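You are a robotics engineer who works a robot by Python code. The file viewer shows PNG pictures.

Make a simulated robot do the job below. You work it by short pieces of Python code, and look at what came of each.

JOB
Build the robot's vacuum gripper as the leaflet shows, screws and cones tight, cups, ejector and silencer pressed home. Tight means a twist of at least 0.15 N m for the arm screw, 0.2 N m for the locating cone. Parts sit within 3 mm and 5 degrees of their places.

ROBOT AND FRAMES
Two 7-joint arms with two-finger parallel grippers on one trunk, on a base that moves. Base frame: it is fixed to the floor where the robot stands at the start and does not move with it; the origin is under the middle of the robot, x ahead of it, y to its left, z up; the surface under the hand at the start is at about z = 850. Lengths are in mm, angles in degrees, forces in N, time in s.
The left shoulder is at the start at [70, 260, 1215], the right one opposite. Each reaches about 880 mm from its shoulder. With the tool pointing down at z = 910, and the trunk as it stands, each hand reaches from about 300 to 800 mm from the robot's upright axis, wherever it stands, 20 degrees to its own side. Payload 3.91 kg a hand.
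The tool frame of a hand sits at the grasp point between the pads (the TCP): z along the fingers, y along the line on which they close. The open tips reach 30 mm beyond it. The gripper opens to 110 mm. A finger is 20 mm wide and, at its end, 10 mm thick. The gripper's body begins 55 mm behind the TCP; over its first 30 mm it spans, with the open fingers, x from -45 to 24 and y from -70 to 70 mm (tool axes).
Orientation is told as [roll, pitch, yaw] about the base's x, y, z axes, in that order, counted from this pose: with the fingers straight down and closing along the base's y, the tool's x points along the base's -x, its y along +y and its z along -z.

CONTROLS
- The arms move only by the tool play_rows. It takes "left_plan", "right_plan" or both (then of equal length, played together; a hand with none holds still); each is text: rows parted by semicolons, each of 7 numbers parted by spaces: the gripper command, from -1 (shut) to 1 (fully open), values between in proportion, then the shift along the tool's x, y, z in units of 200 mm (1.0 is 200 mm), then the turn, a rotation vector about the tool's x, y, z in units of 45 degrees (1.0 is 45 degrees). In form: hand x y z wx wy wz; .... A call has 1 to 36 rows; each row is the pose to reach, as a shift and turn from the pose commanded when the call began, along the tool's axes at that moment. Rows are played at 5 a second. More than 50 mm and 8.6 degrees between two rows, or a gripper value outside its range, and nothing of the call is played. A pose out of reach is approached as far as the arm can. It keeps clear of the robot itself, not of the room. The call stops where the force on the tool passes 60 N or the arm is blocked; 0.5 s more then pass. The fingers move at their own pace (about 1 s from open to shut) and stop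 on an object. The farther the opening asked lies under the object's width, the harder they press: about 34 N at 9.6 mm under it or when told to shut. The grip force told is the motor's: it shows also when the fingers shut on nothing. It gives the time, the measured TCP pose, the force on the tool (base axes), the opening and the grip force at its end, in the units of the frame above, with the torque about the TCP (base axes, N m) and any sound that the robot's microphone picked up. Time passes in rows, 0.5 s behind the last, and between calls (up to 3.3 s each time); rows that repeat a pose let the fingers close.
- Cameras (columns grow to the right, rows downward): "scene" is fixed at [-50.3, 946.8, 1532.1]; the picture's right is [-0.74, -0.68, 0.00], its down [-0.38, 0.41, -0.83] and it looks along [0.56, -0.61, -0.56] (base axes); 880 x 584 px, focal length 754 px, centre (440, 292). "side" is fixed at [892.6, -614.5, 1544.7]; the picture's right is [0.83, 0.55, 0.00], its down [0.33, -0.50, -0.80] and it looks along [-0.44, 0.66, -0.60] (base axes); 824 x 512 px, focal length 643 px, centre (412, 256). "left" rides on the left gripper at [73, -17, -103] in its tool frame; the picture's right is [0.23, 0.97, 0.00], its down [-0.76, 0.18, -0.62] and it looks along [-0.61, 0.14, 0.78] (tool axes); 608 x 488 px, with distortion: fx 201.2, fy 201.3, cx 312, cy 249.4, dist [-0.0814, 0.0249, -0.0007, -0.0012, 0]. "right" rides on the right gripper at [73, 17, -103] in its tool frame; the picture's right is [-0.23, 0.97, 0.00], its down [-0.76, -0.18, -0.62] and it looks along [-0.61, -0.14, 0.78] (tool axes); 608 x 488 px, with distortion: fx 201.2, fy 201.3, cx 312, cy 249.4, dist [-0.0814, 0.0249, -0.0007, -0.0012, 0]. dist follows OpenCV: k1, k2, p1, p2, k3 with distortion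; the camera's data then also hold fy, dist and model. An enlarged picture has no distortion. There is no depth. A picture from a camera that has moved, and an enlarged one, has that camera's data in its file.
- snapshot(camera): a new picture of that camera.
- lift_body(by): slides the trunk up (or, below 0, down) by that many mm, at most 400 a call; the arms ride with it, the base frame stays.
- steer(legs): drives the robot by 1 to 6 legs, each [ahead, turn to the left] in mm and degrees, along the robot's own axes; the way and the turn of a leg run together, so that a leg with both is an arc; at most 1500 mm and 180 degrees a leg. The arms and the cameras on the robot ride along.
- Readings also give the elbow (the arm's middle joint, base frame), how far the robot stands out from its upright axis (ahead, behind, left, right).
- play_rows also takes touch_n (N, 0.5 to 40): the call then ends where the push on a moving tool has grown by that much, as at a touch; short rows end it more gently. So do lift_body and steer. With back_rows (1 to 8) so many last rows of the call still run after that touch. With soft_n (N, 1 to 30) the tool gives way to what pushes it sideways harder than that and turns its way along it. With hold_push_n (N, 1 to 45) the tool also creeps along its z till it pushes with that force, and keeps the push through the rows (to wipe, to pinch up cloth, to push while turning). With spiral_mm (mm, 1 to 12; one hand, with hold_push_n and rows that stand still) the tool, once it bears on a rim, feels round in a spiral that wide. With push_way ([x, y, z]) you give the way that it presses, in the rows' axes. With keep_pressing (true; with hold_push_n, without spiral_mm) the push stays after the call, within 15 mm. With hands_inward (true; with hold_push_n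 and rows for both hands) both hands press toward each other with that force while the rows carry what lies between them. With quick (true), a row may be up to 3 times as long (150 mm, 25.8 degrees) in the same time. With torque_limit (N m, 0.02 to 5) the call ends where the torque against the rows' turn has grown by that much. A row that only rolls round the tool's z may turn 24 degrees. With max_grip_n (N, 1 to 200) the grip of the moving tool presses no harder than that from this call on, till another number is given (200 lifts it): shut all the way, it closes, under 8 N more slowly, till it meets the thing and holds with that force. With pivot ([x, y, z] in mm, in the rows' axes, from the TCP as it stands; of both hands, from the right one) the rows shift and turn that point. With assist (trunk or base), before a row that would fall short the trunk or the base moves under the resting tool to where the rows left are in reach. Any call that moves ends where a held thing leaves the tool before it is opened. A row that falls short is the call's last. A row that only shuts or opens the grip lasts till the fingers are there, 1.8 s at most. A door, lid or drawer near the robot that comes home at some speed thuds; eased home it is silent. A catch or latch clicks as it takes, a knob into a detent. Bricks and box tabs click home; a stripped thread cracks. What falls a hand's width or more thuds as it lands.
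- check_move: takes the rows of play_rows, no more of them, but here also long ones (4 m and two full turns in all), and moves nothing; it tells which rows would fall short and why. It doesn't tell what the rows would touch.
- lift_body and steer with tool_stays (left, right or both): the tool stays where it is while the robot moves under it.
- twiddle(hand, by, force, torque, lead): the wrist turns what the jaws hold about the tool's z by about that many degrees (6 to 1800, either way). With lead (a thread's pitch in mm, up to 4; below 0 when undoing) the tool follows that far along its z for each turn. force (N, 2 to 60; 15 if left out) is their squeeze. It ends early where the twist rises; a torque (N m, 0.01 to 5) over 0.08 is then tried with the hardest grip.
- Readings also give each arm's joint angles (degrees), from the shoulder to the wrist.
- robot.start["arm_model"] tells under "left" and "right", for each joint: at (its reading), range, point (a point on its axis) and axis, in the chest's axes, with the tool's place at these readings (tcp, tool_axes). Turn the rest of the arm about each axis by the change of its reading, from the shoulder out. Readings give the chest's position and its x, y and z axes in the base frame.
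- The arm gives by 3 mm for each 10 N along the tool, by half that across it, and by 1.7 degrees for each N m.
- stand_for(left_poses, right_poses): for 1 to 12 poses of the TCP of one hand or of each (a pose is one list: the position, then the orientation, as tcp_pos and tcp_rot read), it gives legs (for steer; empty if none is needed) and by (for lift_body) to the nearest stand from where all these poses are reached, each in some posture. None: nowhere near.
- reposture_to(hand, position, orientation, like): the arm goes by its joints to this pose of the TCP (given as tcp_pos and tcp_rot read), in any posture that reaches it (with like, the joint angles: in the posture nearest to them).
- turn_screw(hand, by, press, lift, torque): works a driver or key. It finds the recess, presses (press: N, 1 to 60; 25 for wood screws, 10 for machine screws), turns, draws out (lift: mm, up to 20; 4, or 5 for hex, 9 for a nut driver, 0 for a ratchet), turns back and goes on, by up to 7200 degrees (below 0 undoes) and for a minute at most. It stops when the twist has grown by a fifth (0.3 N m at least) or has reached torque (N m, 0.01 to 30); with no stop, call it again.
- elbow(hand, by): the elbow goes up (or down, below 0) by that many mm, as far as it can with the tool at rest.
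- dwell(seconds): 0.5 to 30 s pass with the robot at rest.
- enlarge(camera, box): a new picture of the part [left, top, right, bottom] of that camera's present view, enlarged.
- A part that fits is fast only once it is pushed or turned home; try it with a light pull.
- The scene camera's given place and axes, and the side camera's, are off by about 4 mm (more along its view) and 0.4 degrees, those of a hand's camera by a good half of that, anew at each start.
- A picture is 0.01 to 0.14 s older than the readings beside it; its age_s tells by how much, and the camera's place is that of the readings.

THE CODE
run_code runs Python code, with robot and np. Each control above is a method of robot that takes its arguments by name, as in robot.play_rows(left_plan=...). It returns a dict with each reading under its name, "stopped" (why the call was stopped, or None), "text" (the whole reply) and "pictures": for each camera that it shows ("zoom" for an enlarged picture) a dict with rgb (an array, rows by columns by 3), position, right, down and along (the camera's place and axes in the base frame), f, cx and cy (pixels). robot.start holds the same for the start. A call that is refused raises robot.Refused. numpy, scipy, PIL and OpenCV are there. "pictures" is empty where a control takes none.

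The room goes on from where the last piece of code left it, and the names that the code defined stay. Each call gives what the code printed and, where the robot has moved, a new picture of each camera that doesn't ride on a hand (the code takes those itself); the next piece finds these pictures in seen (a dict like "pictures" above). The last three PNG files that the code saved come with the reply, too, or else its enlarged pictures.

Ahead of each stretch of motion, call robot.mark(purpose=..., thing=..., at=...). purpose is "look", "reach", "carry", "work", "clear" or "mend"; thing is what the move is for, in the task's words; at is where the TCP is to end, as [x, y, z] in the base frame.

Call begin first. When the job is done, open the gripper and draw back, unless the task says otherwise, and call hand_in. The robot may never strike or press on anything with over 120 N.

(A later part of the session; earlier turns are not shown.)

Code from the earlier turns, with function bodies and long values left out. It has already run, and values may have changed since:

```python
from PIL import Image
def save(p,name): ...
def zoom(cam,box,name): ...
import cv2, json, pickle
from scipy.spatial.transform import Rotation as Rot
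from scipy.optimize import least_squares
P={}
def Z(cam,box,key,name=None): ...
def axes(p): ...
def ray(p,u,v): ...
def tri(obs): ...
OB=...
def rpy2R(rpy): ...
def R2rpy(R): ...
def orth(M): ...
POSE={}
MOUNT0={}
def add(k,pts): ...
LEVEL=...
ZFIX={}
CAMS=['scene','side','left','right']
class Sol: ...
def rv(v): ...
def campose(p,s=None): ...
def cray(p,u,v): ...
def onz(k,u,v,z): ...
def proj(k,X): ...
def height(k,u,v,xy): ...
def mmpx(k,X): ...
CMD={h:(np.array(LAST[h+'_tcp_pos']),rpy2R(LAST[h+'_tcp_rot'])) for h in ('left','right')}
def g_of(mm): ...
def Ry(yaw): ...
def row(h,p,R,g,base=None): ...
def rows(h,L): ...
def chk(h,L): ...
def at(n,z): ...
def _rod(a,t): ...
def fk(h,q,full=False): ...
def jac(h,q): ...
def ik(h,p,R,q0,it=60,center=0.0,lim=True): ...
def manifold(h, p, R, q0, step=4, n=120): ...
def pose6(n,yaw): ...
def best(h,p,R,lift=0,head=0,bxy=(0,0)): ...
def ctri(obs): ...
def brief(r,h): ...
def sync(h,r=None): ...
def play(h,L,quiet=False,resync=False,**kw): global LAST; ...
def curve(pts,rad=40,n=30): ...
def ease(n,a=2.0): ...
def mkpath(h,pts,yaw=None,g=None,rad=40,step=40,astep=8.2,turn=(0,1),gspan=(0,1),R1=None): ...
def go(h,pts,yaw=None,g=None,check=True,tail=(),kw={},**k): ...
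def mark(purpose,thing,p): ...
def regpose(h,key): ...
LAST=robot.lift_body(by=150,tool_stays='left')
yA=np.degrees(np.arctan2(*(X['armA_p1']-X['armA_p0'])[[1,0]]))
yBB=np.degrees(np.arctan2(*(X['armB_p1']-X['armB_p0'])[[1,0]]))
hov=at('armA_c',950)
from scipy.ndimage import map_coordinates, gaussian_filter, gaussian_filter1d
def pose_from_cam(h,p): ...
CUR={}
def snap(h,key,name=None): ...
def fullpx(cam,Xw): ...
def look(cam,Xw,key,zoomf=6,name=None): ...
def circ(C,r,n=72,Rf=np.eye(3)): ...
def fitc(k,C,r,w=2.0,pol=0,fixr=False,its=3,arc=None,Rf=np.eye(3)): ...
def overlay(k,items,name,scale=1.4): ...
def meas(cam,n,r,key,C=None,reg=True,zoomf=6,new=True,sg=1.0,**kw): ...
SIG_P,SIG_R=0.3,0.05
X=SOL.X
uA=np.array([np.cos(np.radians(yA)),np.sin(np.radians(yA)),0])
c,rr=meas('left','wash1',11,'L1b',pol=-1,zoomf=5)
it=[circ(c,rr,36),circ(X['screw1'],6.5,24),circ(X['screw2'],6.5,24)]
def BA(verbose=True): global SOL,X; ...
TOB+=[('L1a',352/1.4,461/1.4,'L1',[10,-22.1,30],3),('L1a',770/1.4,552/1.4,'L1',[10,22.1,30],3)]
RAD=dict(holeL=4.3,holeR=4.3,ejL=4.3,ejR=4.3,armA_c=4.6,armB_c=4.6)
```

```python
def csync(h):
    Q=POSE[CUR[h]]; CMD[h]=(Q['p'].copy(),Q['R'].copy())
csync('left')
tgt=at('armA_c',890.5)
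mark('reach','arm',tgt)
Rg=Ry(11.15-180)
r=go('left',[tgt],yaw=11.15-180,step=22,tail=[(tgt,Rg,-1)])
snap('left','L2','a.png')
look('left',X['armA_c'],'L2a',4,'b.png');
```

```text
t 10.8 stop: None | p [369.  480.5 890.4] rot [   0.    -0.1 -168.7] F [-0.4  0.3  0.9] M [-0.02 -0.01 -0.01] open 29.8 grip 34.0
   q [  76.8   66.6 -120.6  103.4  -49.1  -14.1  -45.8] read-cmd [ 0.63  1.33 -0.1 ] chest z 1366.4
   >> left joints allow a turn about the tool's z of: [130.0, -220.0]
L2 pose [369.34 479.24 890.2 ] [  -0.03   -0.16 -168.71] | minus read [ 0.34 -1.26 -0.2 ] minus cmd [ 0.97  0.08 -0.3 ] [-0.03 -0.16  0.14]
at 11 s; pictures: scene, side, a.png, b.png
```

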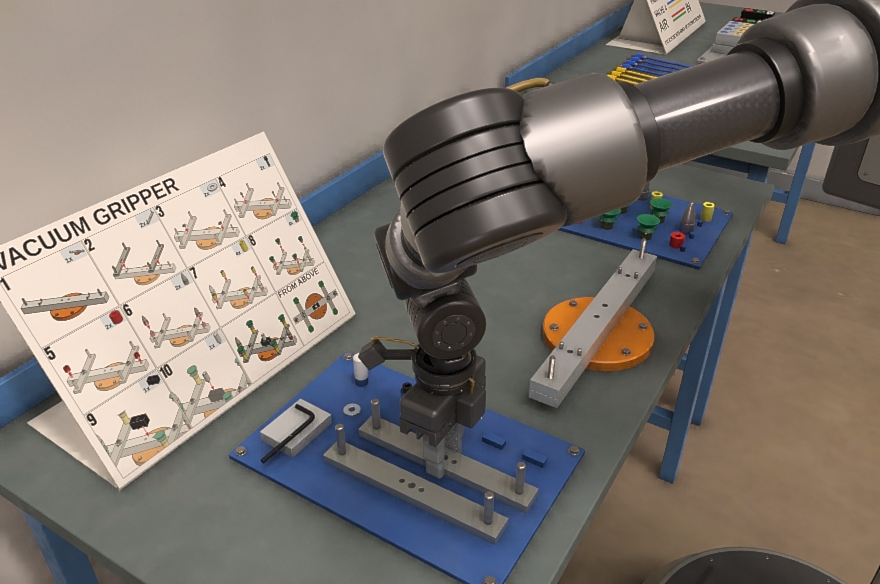

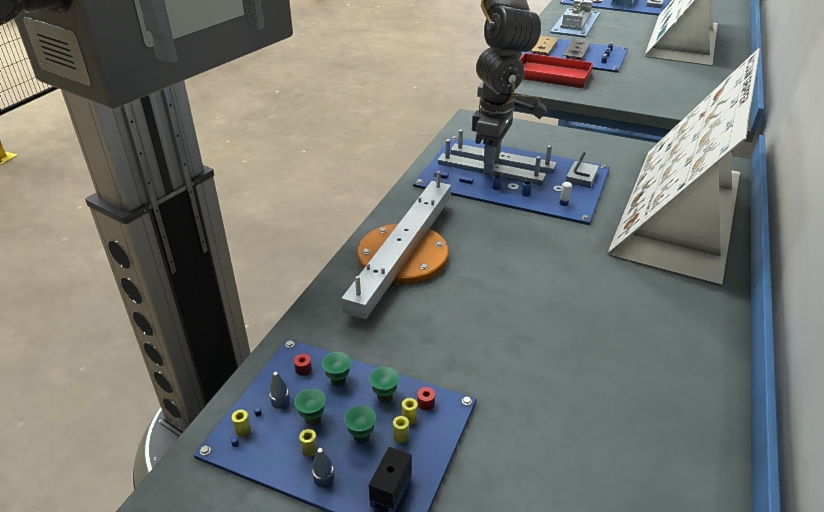

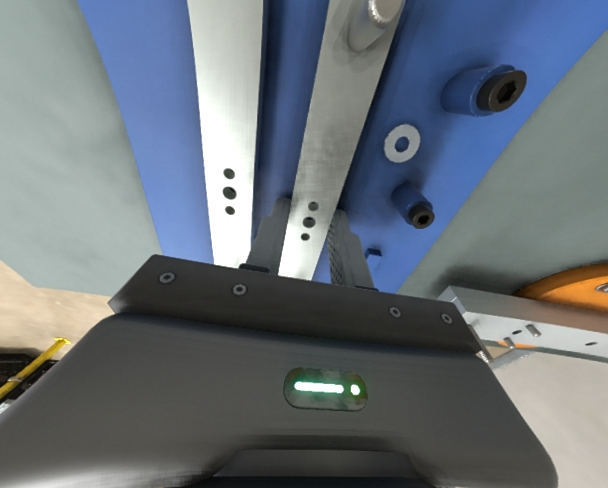

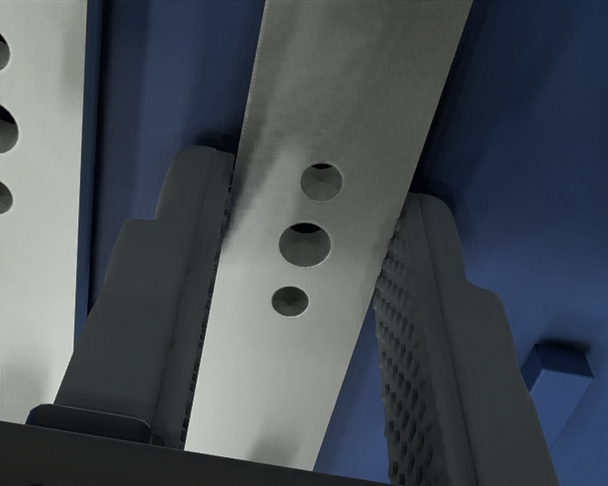

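```python
def tool(h,W):
    q=CUR[h]; Rq,pq=SOL.pose[q] if q in SOL.pose else (POSE[q]['R'],POSE[q]['p']); return (np.array(W)-pq)@Rq
def world(h,t):
    q=CUR[h]; Rq,pq=SOL.pose[q] if q in SOL.pose else (POSE[q]['R'],POSE[q]['p']); return pq+np.array(t)@Rq.T
uB=np.array([np.cos(np.radians(11.7)),np.sin(np.radians(11.7)),0])
look('left',X['armB_c'],'L2b',6)
for n,C,rr in (('armB_c',X['armB_c'],4.6),('armB_h0',X['armB_c']-13*uB,3.5),('armB_h1',X['armB_c']+13*uB,3.5)): meas('left',n,rr,'L2b',C=C,new=False,pol=1,sg=.5)
meas('left','wash1',11,'L2c',pol=-1,sg=.7)
meas('left','holeL',4.35,'L2d',pol=1,sg=1)
LEVEL[3]=['armA_c','armB_c','armB_h0','armB_h1']
BA()
look('left',X['armA_c'],'L2a',6)
H=[meas('left',n,rr,'L2a',C=C,new=False,pol=1,reg=False)[0] for n,C,rr in (('armA_c',X['armA_c'],4.6),('armA_h0',X['armA_c']-13*uA,3.5),('armA_h1',X['armA_c']+13*uA,3.5))]
print(tool('left',np.array(H)),SOL.pose['L2'][1])
look('left',X['screw1'],'L2e',6,'a.png');look('left',X['screw2'],'L2f',6,'b.png');
```

```text
armB_c L2b [367.77 535.34 869.69] d [ 0.7  -0.18] r 4.69 e 0.02
armB_h0 L2b [355.16 532.72 869.69] d [ 0.82 -0.17] r 3.56 e 0.01
armB_h1 L2b [380.4  537.97 869.69] d [ 0.6  -0.19] r 3.56 e 0.02
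wash1 L2c [437.77 448.21 860.18] d [0.39 0.28] r 10.85 e 0.04
holeL L2d [356.15 245.18 897.87] d [0.8  1.31] r 4.32 e 0.08
cost 24.2 n 395 fing [-0.44  0.63 -0.41]
scene [ 3.4  -0.41  2.57 -0.05 -0.01 -0.06] +- [1.31 1.34 1.31 0.07 0.07 0.06]
side [-0.14 -0.31  2.09 -0.14  0.08 -0.14] +- [1.4  1.24 1.79 0.06 0.07 0.08]
left [ 2.17  0.34  1.1  -0.3  -0.07 -0.09] +- [0.32 0.59 0.75 0.09 0.07 0.07]
right [-0.92 -1.93  3.66  0.02 -0.13  0.04] +- [0.91 1.13 1.   0.12 0.1  0.09]
L1 [ 0.14 -0.15 -0.2   0.01 -0.    0.03]
L2 [-0.21  0.04  0.3   0.   -0.   -0.01]
left0 [ 0.21  0.21 -0.08  0.01 -0.03 -0.03]
right0 [-0.12 -0.07  0.01 -0.    0.   -0.  ]
big: [('tool', 'sf', [-1.0, -2.4]), ('tool', 'df_l', [-2.9, -0.1]), ('tool', 'lf1', [-1.5, -3.2])]
armA_c L2a [368.01 479.11 869.38] d [-0.41 -0.07] r 4.69 e 0.03
armA_h0 L2a [355.32 476.61 869.38] d [-0.36 -0.02] r 3.56 e 0.02
armA_h1 L2a [380.74 481.61 869.38] d [-0.44 -0.13] r 3.57 e 0.03
[[ -1.07  -0.04  21.12]
 [-14.01  -0.07  21.15]
 [ 11.9   -0.    21.08]] [369.13 479.28 890.5 ]
at 11 s; pictures: a.png, b.png
```

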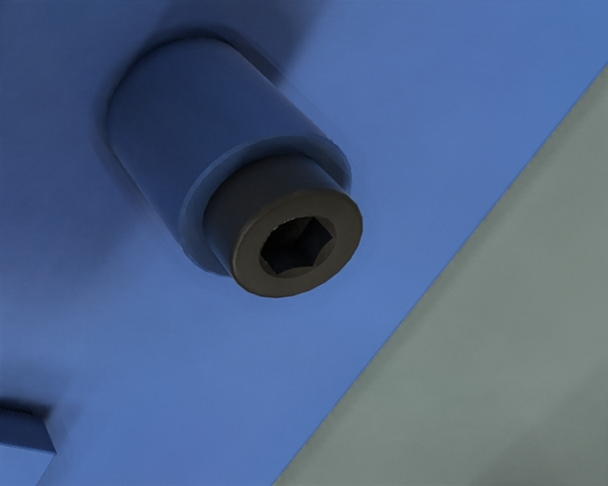

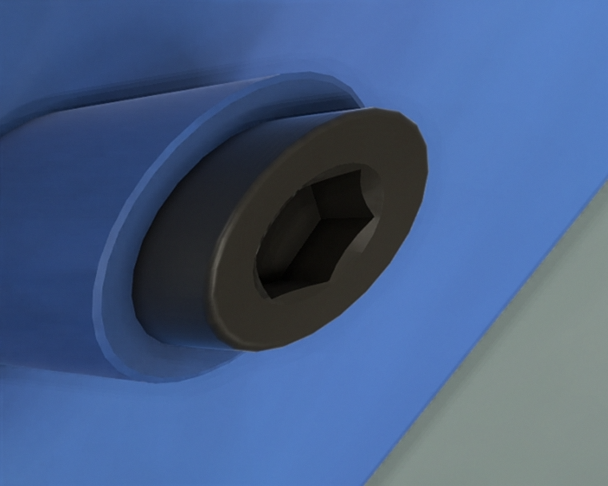

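```python
YB=np.degrees(np.arctan2(*(X['holeL']-X['holeR'])[[1,0]]))-90; print(YB)
ex=np.array([np.cos(np.radians(YB)),np.sin(np.radians(YB)),0]); ey=np.array([-ex[1],ex[0],0])
inh=np.array([-1.07,0,21.1])
def bsync(h):
    q=CUR[h]; Rq,pq=SOL.pose[q] if q in SOL.pose else (POSE[q]['R'],POSE[q]['p']); CMD[h]=(pq.copy(),Rq.copy())
bsync('left')
Rt=Ry(YB-180)
seat=X['holeR']+[0,0,12]-Rt@inh; hov=seat+[0,0,20]; print(seat)
mark('carry','arm',seat)
p0=CMD['left'][0]
r=go('left',[[p0[0],p0[1],990],[hov[0],hov[1],990],hov],yaw=YB-180,rad=[55,40],step=36)
snap('left','L3','a.png')
look('left',X['holeR'],'L3a',4,'b.png');look('side',X['holeR'],'sideB',6,'c.png');
```

```text
10.939314586995536
[398.15  28.23 930.77]
t 14.9 stop: None | p [397.1  27.5 949.8] rot [   0.2    0.4 -169. ] F [ 0.1 -0.8 -2.7] M [0.02 0.   0.01] open 29.8 grip 33.8
   q [  83.7    0.9 -114.   104.4  -68.   -12.3   23.4] read-cmd [-1.05 -0.73 -0.97] chest z 1361.1
   >> left joints allow a turn about the tool's z of: [200.0, -150.0]
L3 pose [395.97  25.66 948.82] [   0.23    0.52 -169.01] | minus read [-1.13 -1.84 -0.98] minus cmd [-2.17 -2.57 -1.95] [0.23 0.52 0.05]
at 15 s; pictures: scene, side, a.png, b.png, c.png
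```

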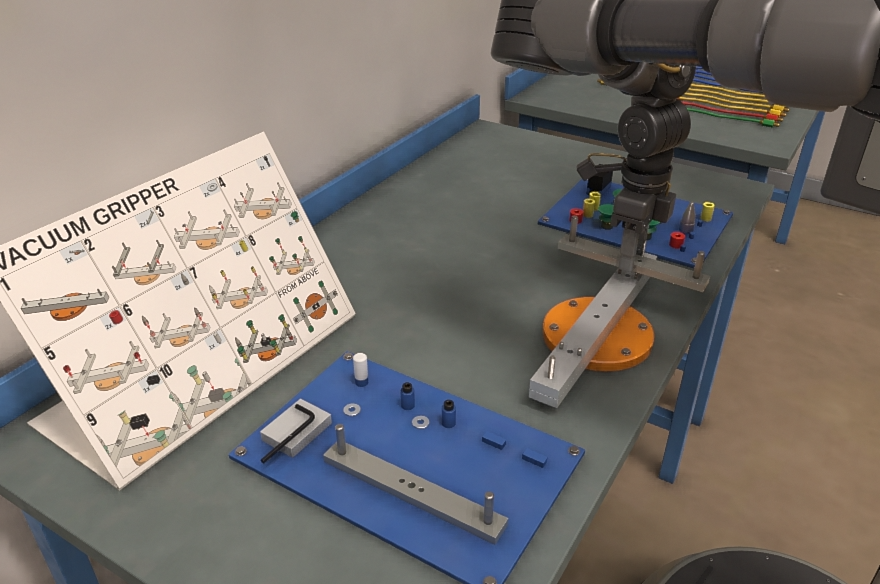

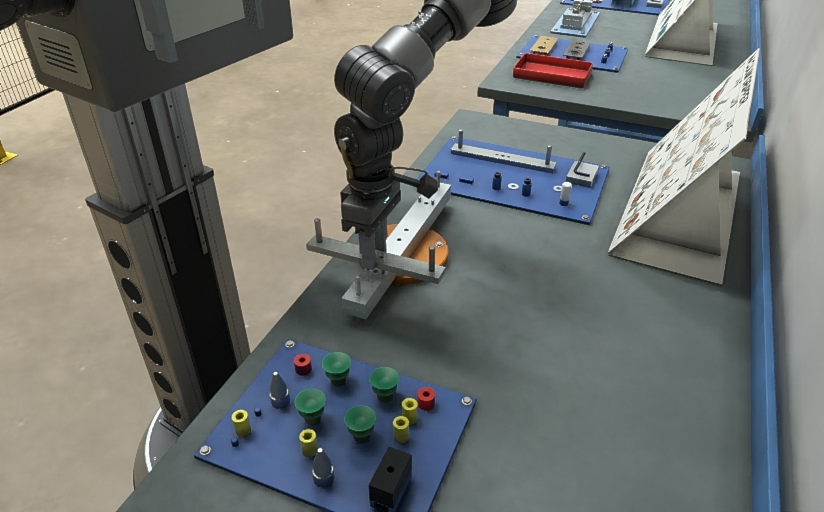

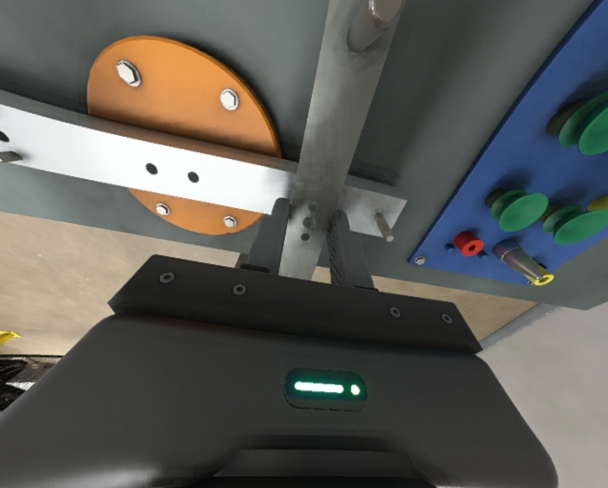

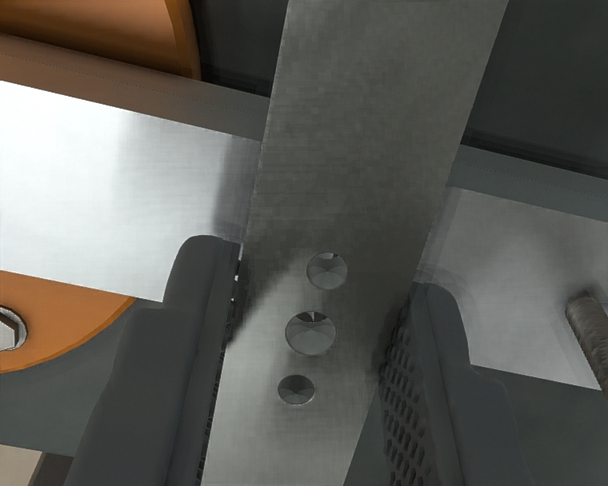

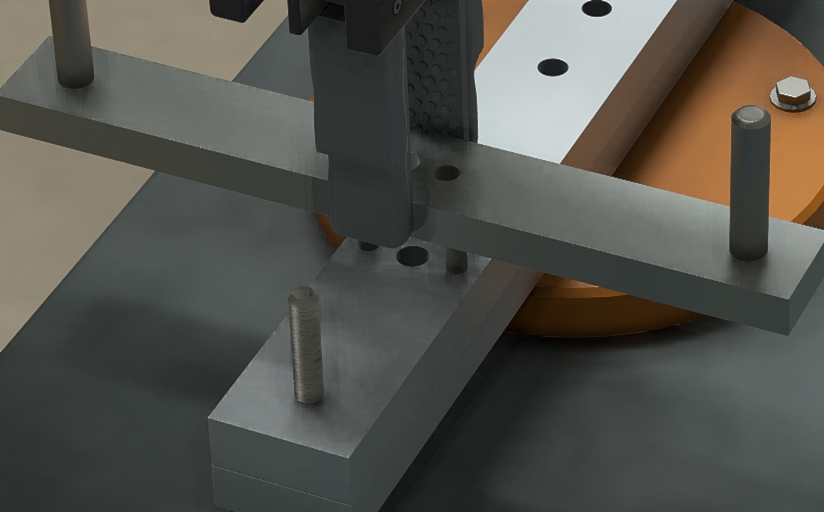

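```python
look('left',(X['ejL']+X['ejR'])/2,'L3b',6)
it=[]
for n in ('ejL','ejR'): c,rr=meas('left',n,4.35,'L3b',new=False,pol=1,sg=.5); it.append(circ(c,rr,24))
c,rr=meas('left','red1',12,'L3c',w=2.5,reg=False); overlay('L3c',[circ(c,rr,30),circ(X['red1'],5,20)],'a.png')
look('left',X['studR'],'L3d',6); overlay('L3d',[circ(X['studR'],3,20),circ(X['boltR1'],4,20)],'b.png')
BA()
look('left',world('left',inh),'L3a',6)
H=[meas('left','h',rr,'L3a',C=world('left',inh+[d,0,0]),new=False,w=1,reg=False)[0] for d,rr in ((0,4.7),(-13,3.55),(13,3.55))]
print(tool('left',np.array(H)),SOL.pose['L3'][1],R2rpy(SOL.pose['L3'][0]),X['holeR'])
```

```text
ejL L3b [374.01 148.58 897.65] d [ 0.78 -2.98] r 4.42 e 0.02
ejR L3b [380.01 117.53 897.64] d [ 0.71 -2.66] r 4.43 e 0.02
red1 L3c [ 414.61 -172.19  877.45] d [ 0.46 -1.08] r 11.93 e 0.09
cost 32.5 n 405 fing [-0.44  0.6  -0.32]
scene [ 3.8  -0.52 -0.05 -0.07 -0.03 -0.11] +- [1.16 1.34 1.23 0.07 0.06 0.06]
side [ 0.07  0.76 -1.75 -0.15  0.04 -0.17] +- [1.25 1.23 1.64 0.06 0.06 0.07]
left [ 2.13  0.37  0.92 -0.29 -0.1  -0.15] +- [0.31 0.58 0.74 0.09 0.06 0.05]
right [-2.53 -1.3   3.41  0.01 -0.12  0.  ] +- [0.92 1.06 0.97 0.12 0.1  0.08]
L1 [ 0.12 -0.28 -0.24  0.01 -0.    0.03]
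L2 [-0.22 -0.06 -0.01  0.    0.   -0.01]
L3 [ 0.02  0.72  0.33  0.03  0.   -0.01]
left0 [ 0.37  0.18  0.01  0.03 -0.03 -0.02]
right0 [-0.24 -0.32 -0.06 -0.01  0.    0.  ]
big: [('tool', 'df_l', [-3.5, -1.0]), ('tool', 'df_r', [4.9, -1.1]), ('tool', 'df_r', [5.2, -0.4]), ('tool', 'lf0', [1.5, -2.8]), ('tool', 'lf1', [-1.3, -3.2])]
h L3a [395.15  26.41 928.03] d [0.   0.27] r 4.64 e 0.04
h L3a [382.39  23.84 927.92] d [0.01 0.18] r 3.53 e 0.02
h L3a [407.84  28.84 928.15] d [-0.06  0.22] r 3.55 e 0.04
[[ -1.02  -0.27  21.1 ]
 [-14.03  -0.17  21.1 ]
 [ 11.91  -0.23  21.1 ]] [395.99  26.38 949.14] [   0.2     0.52 -169.02] [397.23  26.58 896.96]
at 15 s; pictures: a.png, b.png
```

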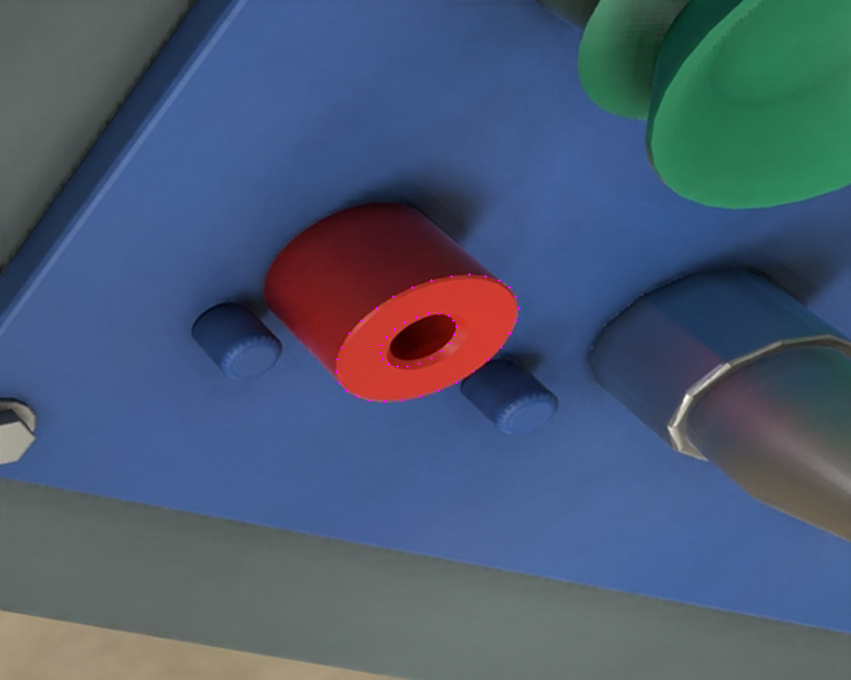

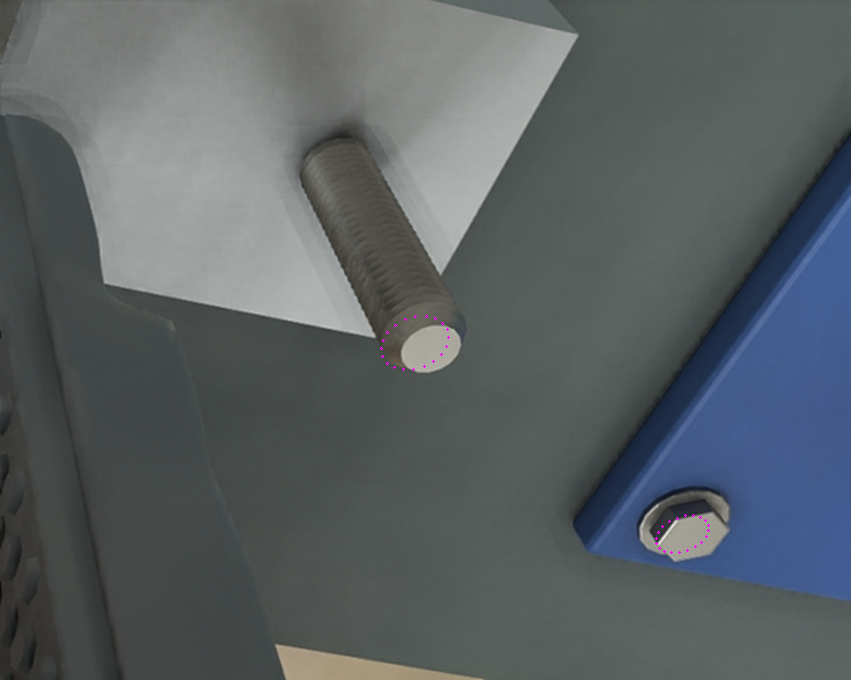

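```python
SIG_P,SIG_R=1.0,0.15
OB['studR']=[o for o in OB['studR'] if o[0] in('r1',)]
OB['studL']=[]
c,rr=meas('left','studR',2.7,'L3d',C=onz('L3d',430/1.4,348/1.4,931.5),new=False,pol=-1,w=1,sg=.5)
OB['boltR1'].append(('L3d',695/1.4,535/1.4,1.3))
meas('left','red1',12,'L3c',new=False,w=2,sg=1)
OB['studR'].append(('d7',135.5,163.5,.7)); OB['studR'].append(('sideA1',302.5,293,.7)); OB['studR'].append(('s7',534,473,1))
OB['studL']+= [('s6',315.5,218,1),('sideA2',62,323,.7),('s4',294,388.5,1.3),('d3',513,35.5,1.3)]
meas('left','holeL',4.35,'L3e',pol=1,sg=1.0)
look('left',(X['fb_mm']+X['fb_mp'])/2,'L3f',5,'a.png')
look('left',(X['fb_pm']+X['fb_pp'])/2,'L3g',3.5,'b.png')
BA()
print(SOL.pose['L3'][1],R2rpy(SOL.pose['L3'][0]),X['holeR'],X['studR'],X['studL'],np.linalg.norm(X['holeL']-X['holeR']))
print('hole in tool',tool('left',X['holeR']))
```

```text
studR L3d [409.2 -33.4 931.5] d [-0.03 -0.05] r 2.65 e 0.02
red1 L3c [ 414.46 -172.36  876.7 ] d [-0.03  0.8 ] r 11.97 e 0.08
holeL L3e [355.35 242.45 896.91] d [ 0.11 -0.51] r 4.46 e 0.02
cost 23.9 n 419 fing [-0.34  0.84 -0.26]
scene [ 3.07 -0.88  1.57 -0.07 -0.01 -0.09] +- [1.49 1.39 1.88 0.07 0.08 0.07]
side [-0.07  0.08 -0.16 -0.15  0.08 -0.18] +- [1.6  1.35 2.26 0.06 0.08 0.08]
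left [ 2.12  0.25  0.47 -0.27 -0.08 -0.13] +- [0.35 0.6  0.86 0.13 0.09 0.09]
right [-1.2  -1.08  3.9  -0.   -0.09  0.03] +- [0.96 1.24 1.04 0.14 0.13 0.13]
L1 [ 0.13 -0.37 -0.44  0.01  0.01  0.05]
L2 [-0.2  -0.14 -0.01 -0.    0.   -0.01]
L3 [ 0.16  1.12  0.56  0.11  0.06 -0.04]
left0 [ 0.8   0.44 -0.03  0.05 -0.13 -0.03]
right0 [-0.71 -0.65 -0.12 -0.01 -0.01 -0.02]
big: []
[396.13  26.78 949.38] [   0.12    0.48 -169.05] [397.62  27.38 897.42] [409.38 -33.32 931.26] [344.31 304.12 931.1 ] 220.07871629274467
hole in tool [ 1.14 -0.41 51.97]
at 15 s; pictures: a.png, b.png
```

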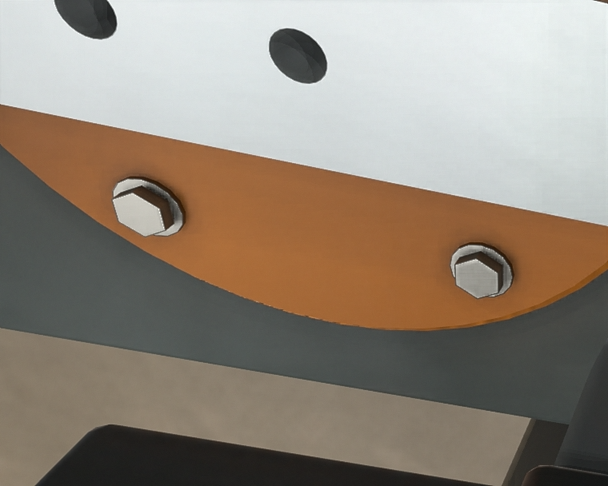

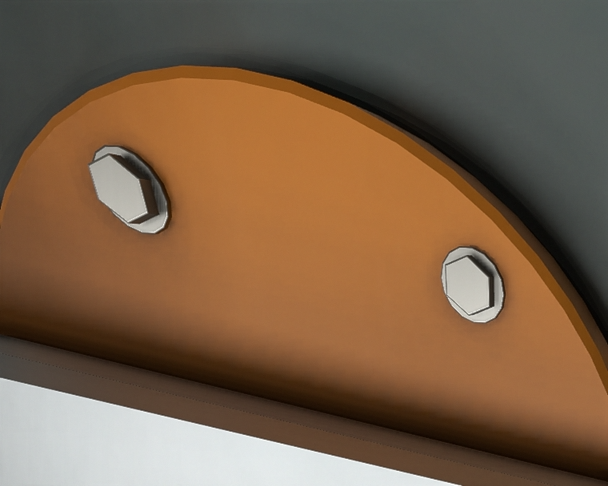

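```python
add('L3f',dict(fb_mp=(139,210),fb_mm=(477,275))); add('L3g',dict(fb_pp=(117,189),fb_pm=(467,285)))
BA(False)
H=[meas('left','h',rr,'L3a',C=world('left',inh+[d,0,0]),new=False,w=1,reg=False)[0] for d,rr in ((0,4.7),(-13,3.55),(13,3.55))]
Ht=tool('left',np.array(H)); print(Ht); inh=Ht.mean(0); dy=np.degrees(np.arctan2(*(H[2]-H[1])[[1,0]]))
YB=np.degrees(np.arctan2(*(X['holeL']-X['holeR'])[[1,0]]))-90; print('arm yaw',dy,'beam',YB)
bsync('left')
Rt=Ry(YB-180); seat=X['holeR']+[0,0,12]-Rt@inh; print(seat,CMD['left'][0])
mark('carry','arm',seat)
L=[(seat+[0,0,z],Rt,-1) for z in (16,13,10,7,4,1.5,-1,-3)]
r=play('left',L,touch_n=7)
```

```text
h L3a [395.61  26.81 928.32] d [0.29 0.33] r 4.66 e 0.04
h L3a [382.81  24.24 928.23] d [0.25 0.22] r 3.55 e 0.02
h L3a [408.35  29.23 928.41] d [0.26 0.28] r 3.56 e 0.04
[[ -0.72  -0.27  21.1 ]
 [-13.78  -0.17  21.1 ]
 [ 12.24  -0.23  21.1 ]]
arm yaw 11.058855262748326 beam 10.959456378780303
[398.48  27.26 930.63] [396.22  26.7  949.42]
t 16.8 stop: None | p [398.9  28.7 929.9] rot [  -0.2   -0.1 -169.1] F [-3.   0.4  3.5] M [-0.04  0.12 -0.01] open 29.8 grip 34.2
   q [  81.6    0.7 -115.3  101.1  -66.7  -12.9   20.5] read-cmd [0.42 1.44 2.27] chest z 1361.5
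   >> left joints allow a turn about the tool's z of: [200.0, -150.0]
at 17 s; pictures: scene, side
```

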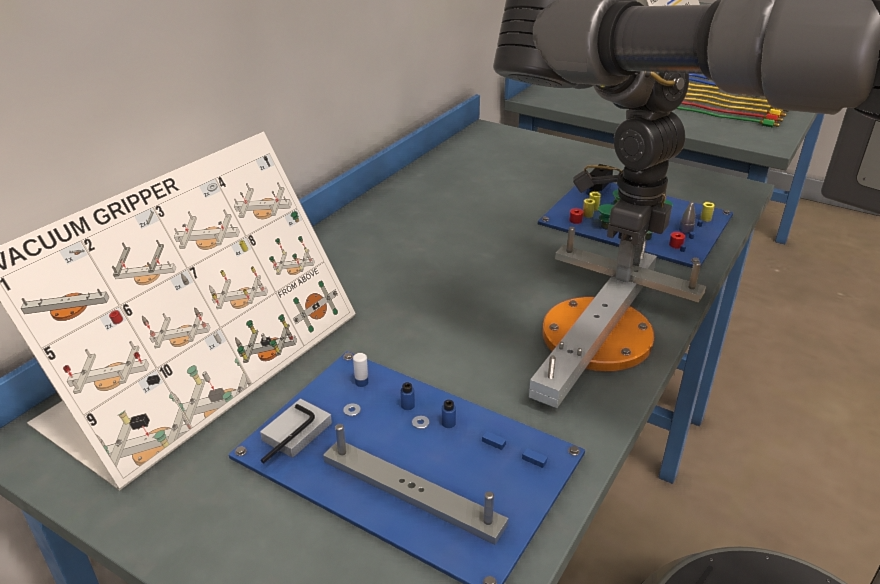

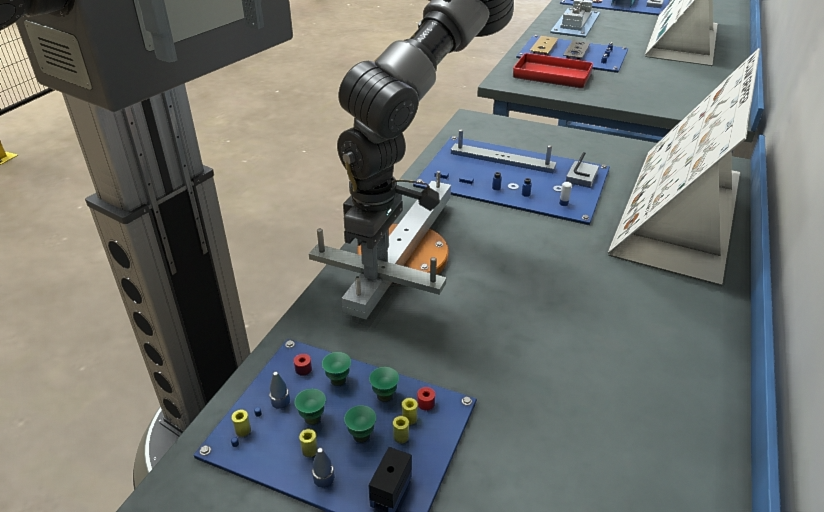

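```python
snap('left','L4')
look('left',(X['ejL']+X['ejR'])/2,'L4b',6)
for n in ('ejL','ejR'): meas('left',n,4.35,'L4b',new=False,pol=1,sg=.5)
meas('left','studR',2.7,'L4d',pol=-1,w=2,sg=.5)
BA()
print(SOL.pose['L4'][1],R2rpy(SOL.pose['L4'][0]))
look('left',world('left',inh),'L4a',6,'a.png');look('side',X['holeR'],'sideB',6,'b.png');look('scene',X['holeR'],'sceneB',6,'c.png');
```

```text
L4 pose [399.3   28.31 930.8 ] [  -0.17   -0.04 -169.12] | minus read [ 0.4  -0.39  0.9 ] minus cmd [0.82 1.04 3.17] [-0.17 -0.04 -0.07]
ejL L4b [374.15 152.34 897.5 ] d [0.4  1.31] r 4.49 e 0.02
ejR L4b [380.25 120.8  897.5 ] d [0.4  1.19] r 4.50 e 0.02
studR L4d [409.75 -33.32 931.38] d [0.24 0.08] r 2.70 e 0.02
cost 30.2 n 439 fing [-0.33  0.81 -0.29]
scene [ 2.94 -0.78  2.08 -0.05 -0.01 -0.1 ] +- [1.46 1.37 1.82 0.07 0.08 0.07]
side [-0.17 -0.18  0.62 -0.16  0.1  -0.21] +- [1.54 1.31 2.1  0.06 0.08 0.08]
left [ 2.23  0.01  0.47 -0.36 -0.1  -0.16] +- [0.34 0.59 0.85 0.13 0.09 0.08]
right [-1.13 -0.97  3.95 -0.   -0.08  0.02] +- [0.93 1.21 1.04 0.14 0.13 0.13]
L1 [ 0.3  -0.33 -0.33 -0.    0.    0.05]
L2 [-0.12 -0.13  0.16 -0.   -0.   -0.01]
L3 [ 0.44  1.29  0.81  0.08  0.13 -0.05]
L4 [-0.58 -0.59 -0.59  0.03  0.02  0.04]
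left0 [ 0.67  0.72  0.07  0.05 -0.08 -0.04]
right0 [-0.52 -0.5  -0.14 -0.01 -0.01 -0.02]
big: []
[398.72  27.72 930.21] [  -0.2    -0.05 -169.08]
at 17 s; pictures: a.png, b.png, c.png
```

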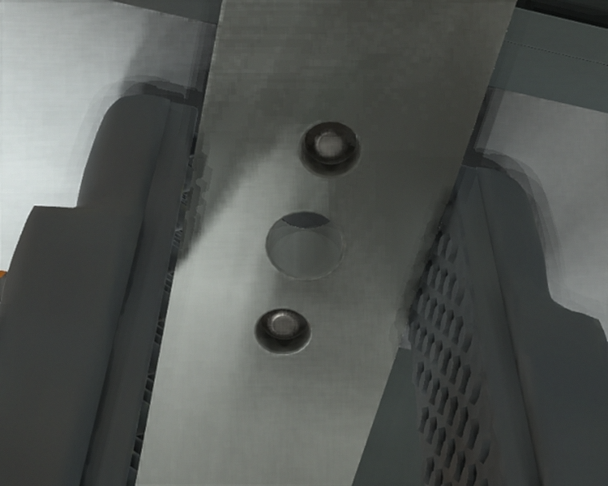

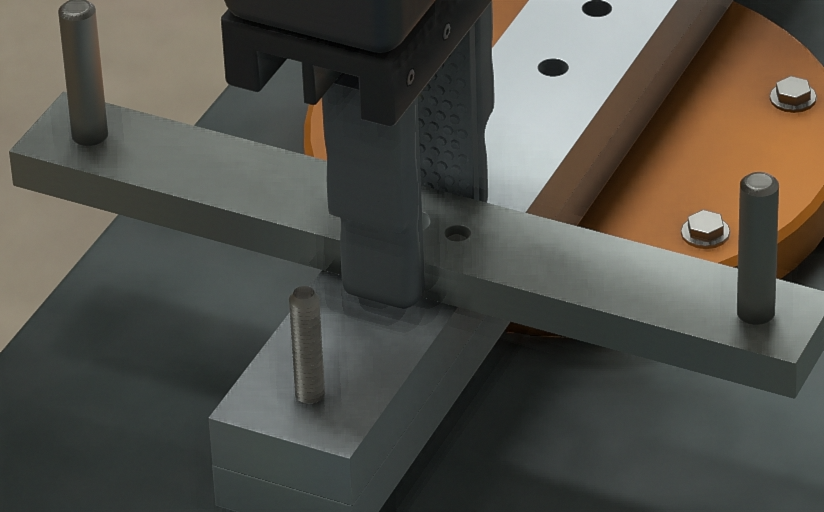

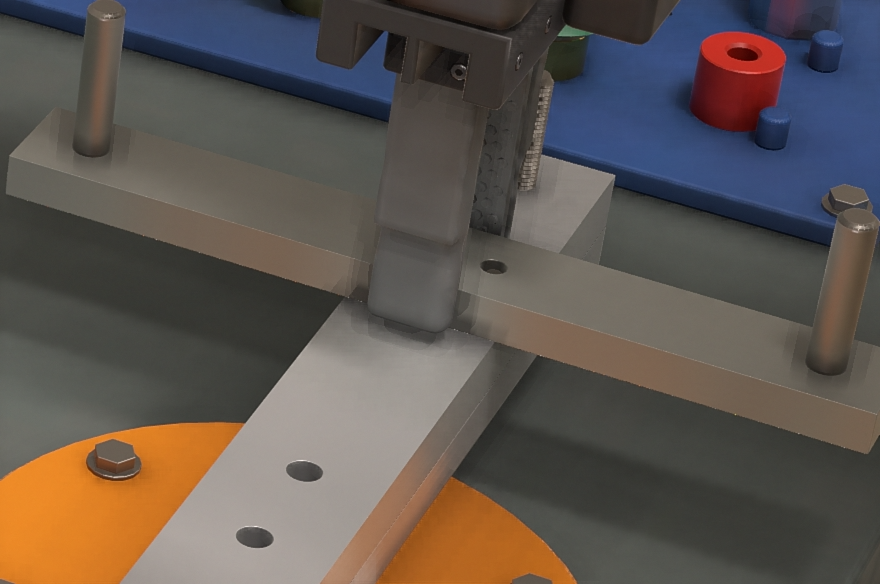

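```python
BIAS={'left':np.array([.25,1.05,.1]),'right':np.array([0,-.7,1.2])}
def snap(h,key,name=None):
    p=dict(robot.snapshot(camera=h)['pictures'][h]); pp,R=pose_from_cam(h,p); rd=np.array(LAST[h+'_tcp_pos'])
    POSE[key]=dict(hand=h,p=0.3*pp+0.7*(rd-BIAS[h]),pc=pp,R=R,open=LAST[h+'_opening'],cmd=CMD[h],read=rd)
    p['cam']=h;p['pose']=key;P[key]=p;CUR[h]=key
    print(key,'pose',POSE[key]['p'],R2rpy(R),'| cam-read',pp-rd,'pose-cmd',POSE[key]['p']-CMD[h][0])
    if name: save(p,name)
    return p
def sync(h,r=None):
    r=r or LAST; CMD[h]=(np.array(r[h+'_tcp_pos'])-BIAS[h],rpy2R(r[h+'_tcp_rot']))
for k in ('L1','L2','L3','L4'):
    Q=POSE[k]; Q['pc']=Q['p'].copy(); Q['p']=0.3*Q['pc']+0.7*(Q['read']-BIAS['left'])
SIG_P=0.5
BA(False)
def freeze(*names):
    # a part is about to move: keep its old sightings under a new name, for the camera fit only
    for n in names:
        if n in OB:
            m=n+'_old'
            while m in OB: m+='_'
            OB[m]=OB.pop(n)
            if n in SOL.X: SOL.X[m]=SOL.X[n].copy()
            for g in LEVEL:
                if n in g: g[g.index(n)]=m
pB=X['armB_c'].copy(); yBB=np.degrees(np.arctan2(*(X['armB_h1']-X['armB_h0'])[[1,0]])); print(pB,yBB)
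p0,Rc=CMD['left']
mark('clear','arm',p0+[0,0,50])
play('left',[(p0+[0,0,2],Rc,-1),(p0+[0,0,2],Rc,g_of(44))],quiet=True)
tgt=np.array([pB[0],pB[1],890.3]); mark('reach','arm',tgt)
p0=CMD['left'][0]
r=go('left',[[p0[0],p0[1],990],[tgt[0],tgt[1],985],tgt+[0,0,0]],yaw=11.8-180,rad=[45,70],step=40,tail=[(tgt,Ry(11.8-180),g_of(44)),(tgt,Ry(11.8-180),-1)])
snap('left','L5','a.png')
```

```text
[367.23 535.72 869.31] 11.764788600979665
t 22.2 stop: None | p [368.8 537.4 891.8] rot [   0.     0.  -168.1] F [-1.9  0.2  0.3] M [ 0.03 -0.1  -0.01] open 29.4 grip 33.8
   q [  79.2   70.6 -123.3   96.4  -47.    -7.9  -54.4] read-cmd [1.57 1.68 1.5 ] chest z 1364.4
   >> left joints allow a turn about the tool's z of: [120.0, -230.0]
L5 pose [368.44 536.58 891.35] [   0.09    0.08 -168.05] | cam-read [-0.62 -0.28 -1.27] pose-cmd [1.2  0.86 1.05]
at 22 s; pictures: scene, side, a.png
```

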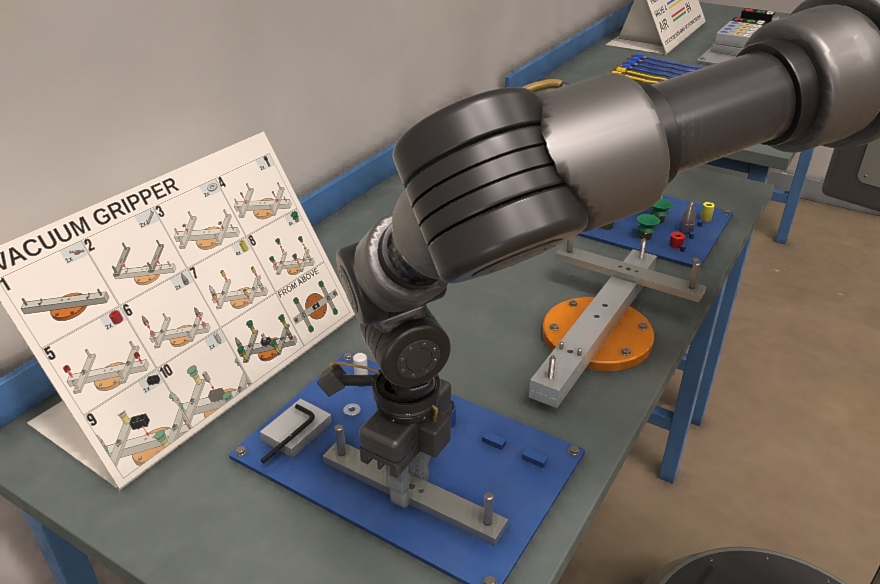

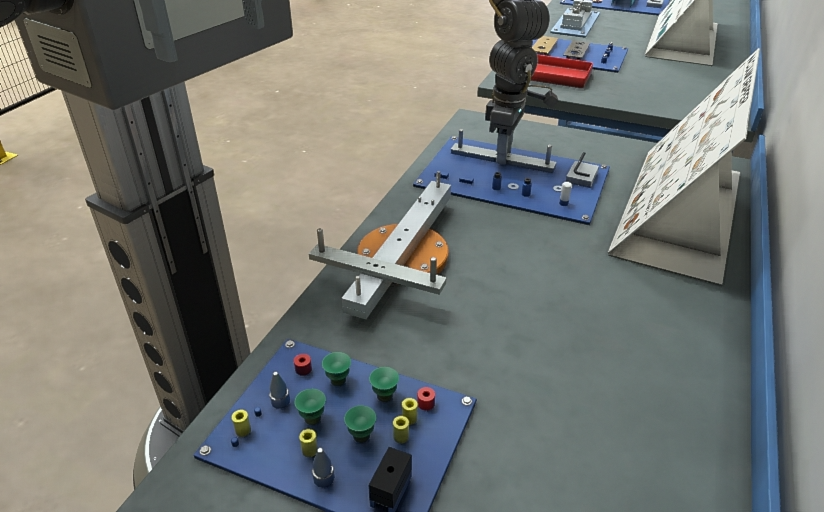

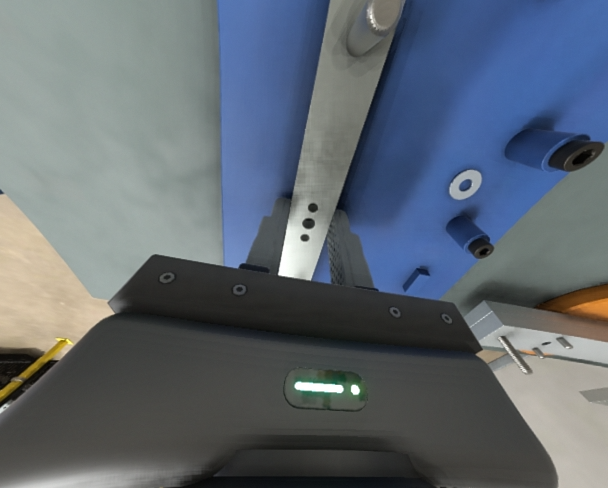

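```python
meas('left','wash1',11,'L5c',pol=-1,sg=.7)
meas('left','holeL',4.4,'L5d',pol=1,sg=1)
BA(False)
look('left',X['armB_c'],'L5a',6)
H=[meas('left','h',rr,'L5a',C=X['armB_c']+d*uB,new=False,pol=1,reg=False)[0] for d,rr in ((0,4.7),(-13,3.55),(13,3.55))]
Ht=tool('left',np.array(H)); print(Ht); inh=Ht.mean(0)
freeze('armA_c','armB_c','armB_h0','armB_h1','armA_p0','armA_p1','armB_p0','armB_p1')
bsync('left')
Rt=Ry(YB-180); seat=X['holeL']+[0,0,12]-Rt@inh; hov=seat+[0,0,21]; print(seat)
mark('carry','arm',seat)
p0=CMD['left'][0]
r=go('left',[[p0[0],p0[1],992],[hov[0],hov[1],992],hov],yaw=YB-180,rad=[55,30],step=34)
snap('left','L6','a.png')
look('left',(X['ejL']+X['ejR'])/2,'L6b',6)
for n in ('ejL','ejR'): meas('left',n,4.4,'L6b',new=False,pol=1,sg=.5,w=3)
meas('left','studL',2.7,'L6d',pol=-1,w=2,sg=.5); overlay('L6d',[circ(onz('L6d',*OB['studL'][-1][1:3],X['studL'][2]),2.7,16)],'b.png')
BA()
print(SOL.pose['L6'][1],R2rpy(SOL.pose['L6'][0]))
look('left',world('left',inh),'L6a',6,'c.png')
H=[meas('left','h',rr,'L6a',C=world('left',inh+[d,0,0]),new=False,w=1,reg=False)[0] for d,rr in ((0,4.7),(-13,3.55),(13,3.55))]
Ht=tool('left',np.array(H)); print(Ht)
```

```text
wash1 L5c [437.68 446.98 859.81] d [-0.15 -1.07] r 11.00 e 0.02
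holeL L5d [355.46 241.43 897.51] d [-0.37 -2.01] r 4.35 e 0.08
h L5a [366.5  536.68 869.5 ] d [-0.73  1.19] r 4.72 e 0.03
h L5a [353.82 534.03 869.5 ] d [-0.69  1.18] r 3.57 e 0.02
h L5a [379.2  539.31 869.5 ] d [-0.76  1.19] r 3.61 e 0.04
[[ -2.1   -0.14  21.61]
 [-15.06  -0.17  21.6 ]
 [ 10.87  -0.09  21.63]]
[357.97 243.62 931.27]
t 25.4 stop: None | p [356.5 243.4 953.2] rot [   0.     0.  -169.5] F [-0.8 -1.1 -3. ] M [ 0.04  0.01 -0.02] open 29.3 grip 33.7
   q [  82.7   35.9 -117.3  127.5  -67.4  -23.5    8.9] read-cmd [-1.47 -0.22  0.93] chest z 1363.4
   >> left joints allow a turn about the tool's z of: [180.0, -160.0]
L6 pose [356.08 242.66 952.88] [   0.04    0.05 -169.38] | cam-read [-0.82 -0.01 -0.85] pose-cmd [-1.89 -0.96  0.6 ]
ejL L6b [372.78 150.74 897.67] d [-1.05 -0.3 ] r 4.42 e 0.02
ejR L6b [378.96 119.35 897.67] d [-0.99 -0.31] r 4.40 e 0.03
studL L6d [342.52 303.94 931.33] d [-1.85 -0.04] r 2.69 e 0.02
cost 35.3 n 461 fing [-0.33  0.74 -0.32]
scene [ 3.91 -0.86  2.02 -0.06 -0.05 -0.1 ] +- [1.17 1.3  1.21 0.07 0.06 0.06]
side [ 0.14 -0.05  0.77 -0.15  0.07 -0.22] +- [1.23 1.21 1.51 0.06 0.06 0.07]
left [ 2.26 -0.05  0.54 -0.38 -0.1  -0.16] +- [0.31 0.58 0.76 0.12 0.08 0.07]
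right [-1.43 -1.07  3.91  0.   -0.07  0.02] +- [0.84 1.07 0.99 0.14 0.13 0.13]
L3 [-0.25  0.63  0.27  0.1   0.13 -0.03]
L4 [-0.22 -0.23  0.19  0.05  0.03  0.06]
L5 [ 0.01  0.37 -0.23  0.02  0.02 -0.01]
L6 [ 1.01  0.18 -0.36 -0.07 -0.03 -0.11]
left0 [ 0.34  0.4   0.14  0.08 -0.06 -0.02]
right0 [-0.29 -0.35 -0.08 -0.02 -0.01  0.  ]
big: [('tool', 'lf1', [-2.1, -1.5])]
[357.09 242.84 952.51] [   0.11    0.06 -169.49]
h L6a [355.07 242.56 930.9 ] d [0.04 0.01] r 4.73 e 0.03
h L6a [342.28 240.22 930.88] d [0.03 0.04] r 3.57 e 0.02
h L6a [367.87 244.89 930.91] d [ 0.05 -0.03] r 3.63 e 0.02
[[ -2.06  -0.14  21.61]
 [-15.06  -0.17  21.61]
 [ 10.95  -0.1   21.61]]
at 25 s; pictures: scene, side, a.png, b.png, c.png
```

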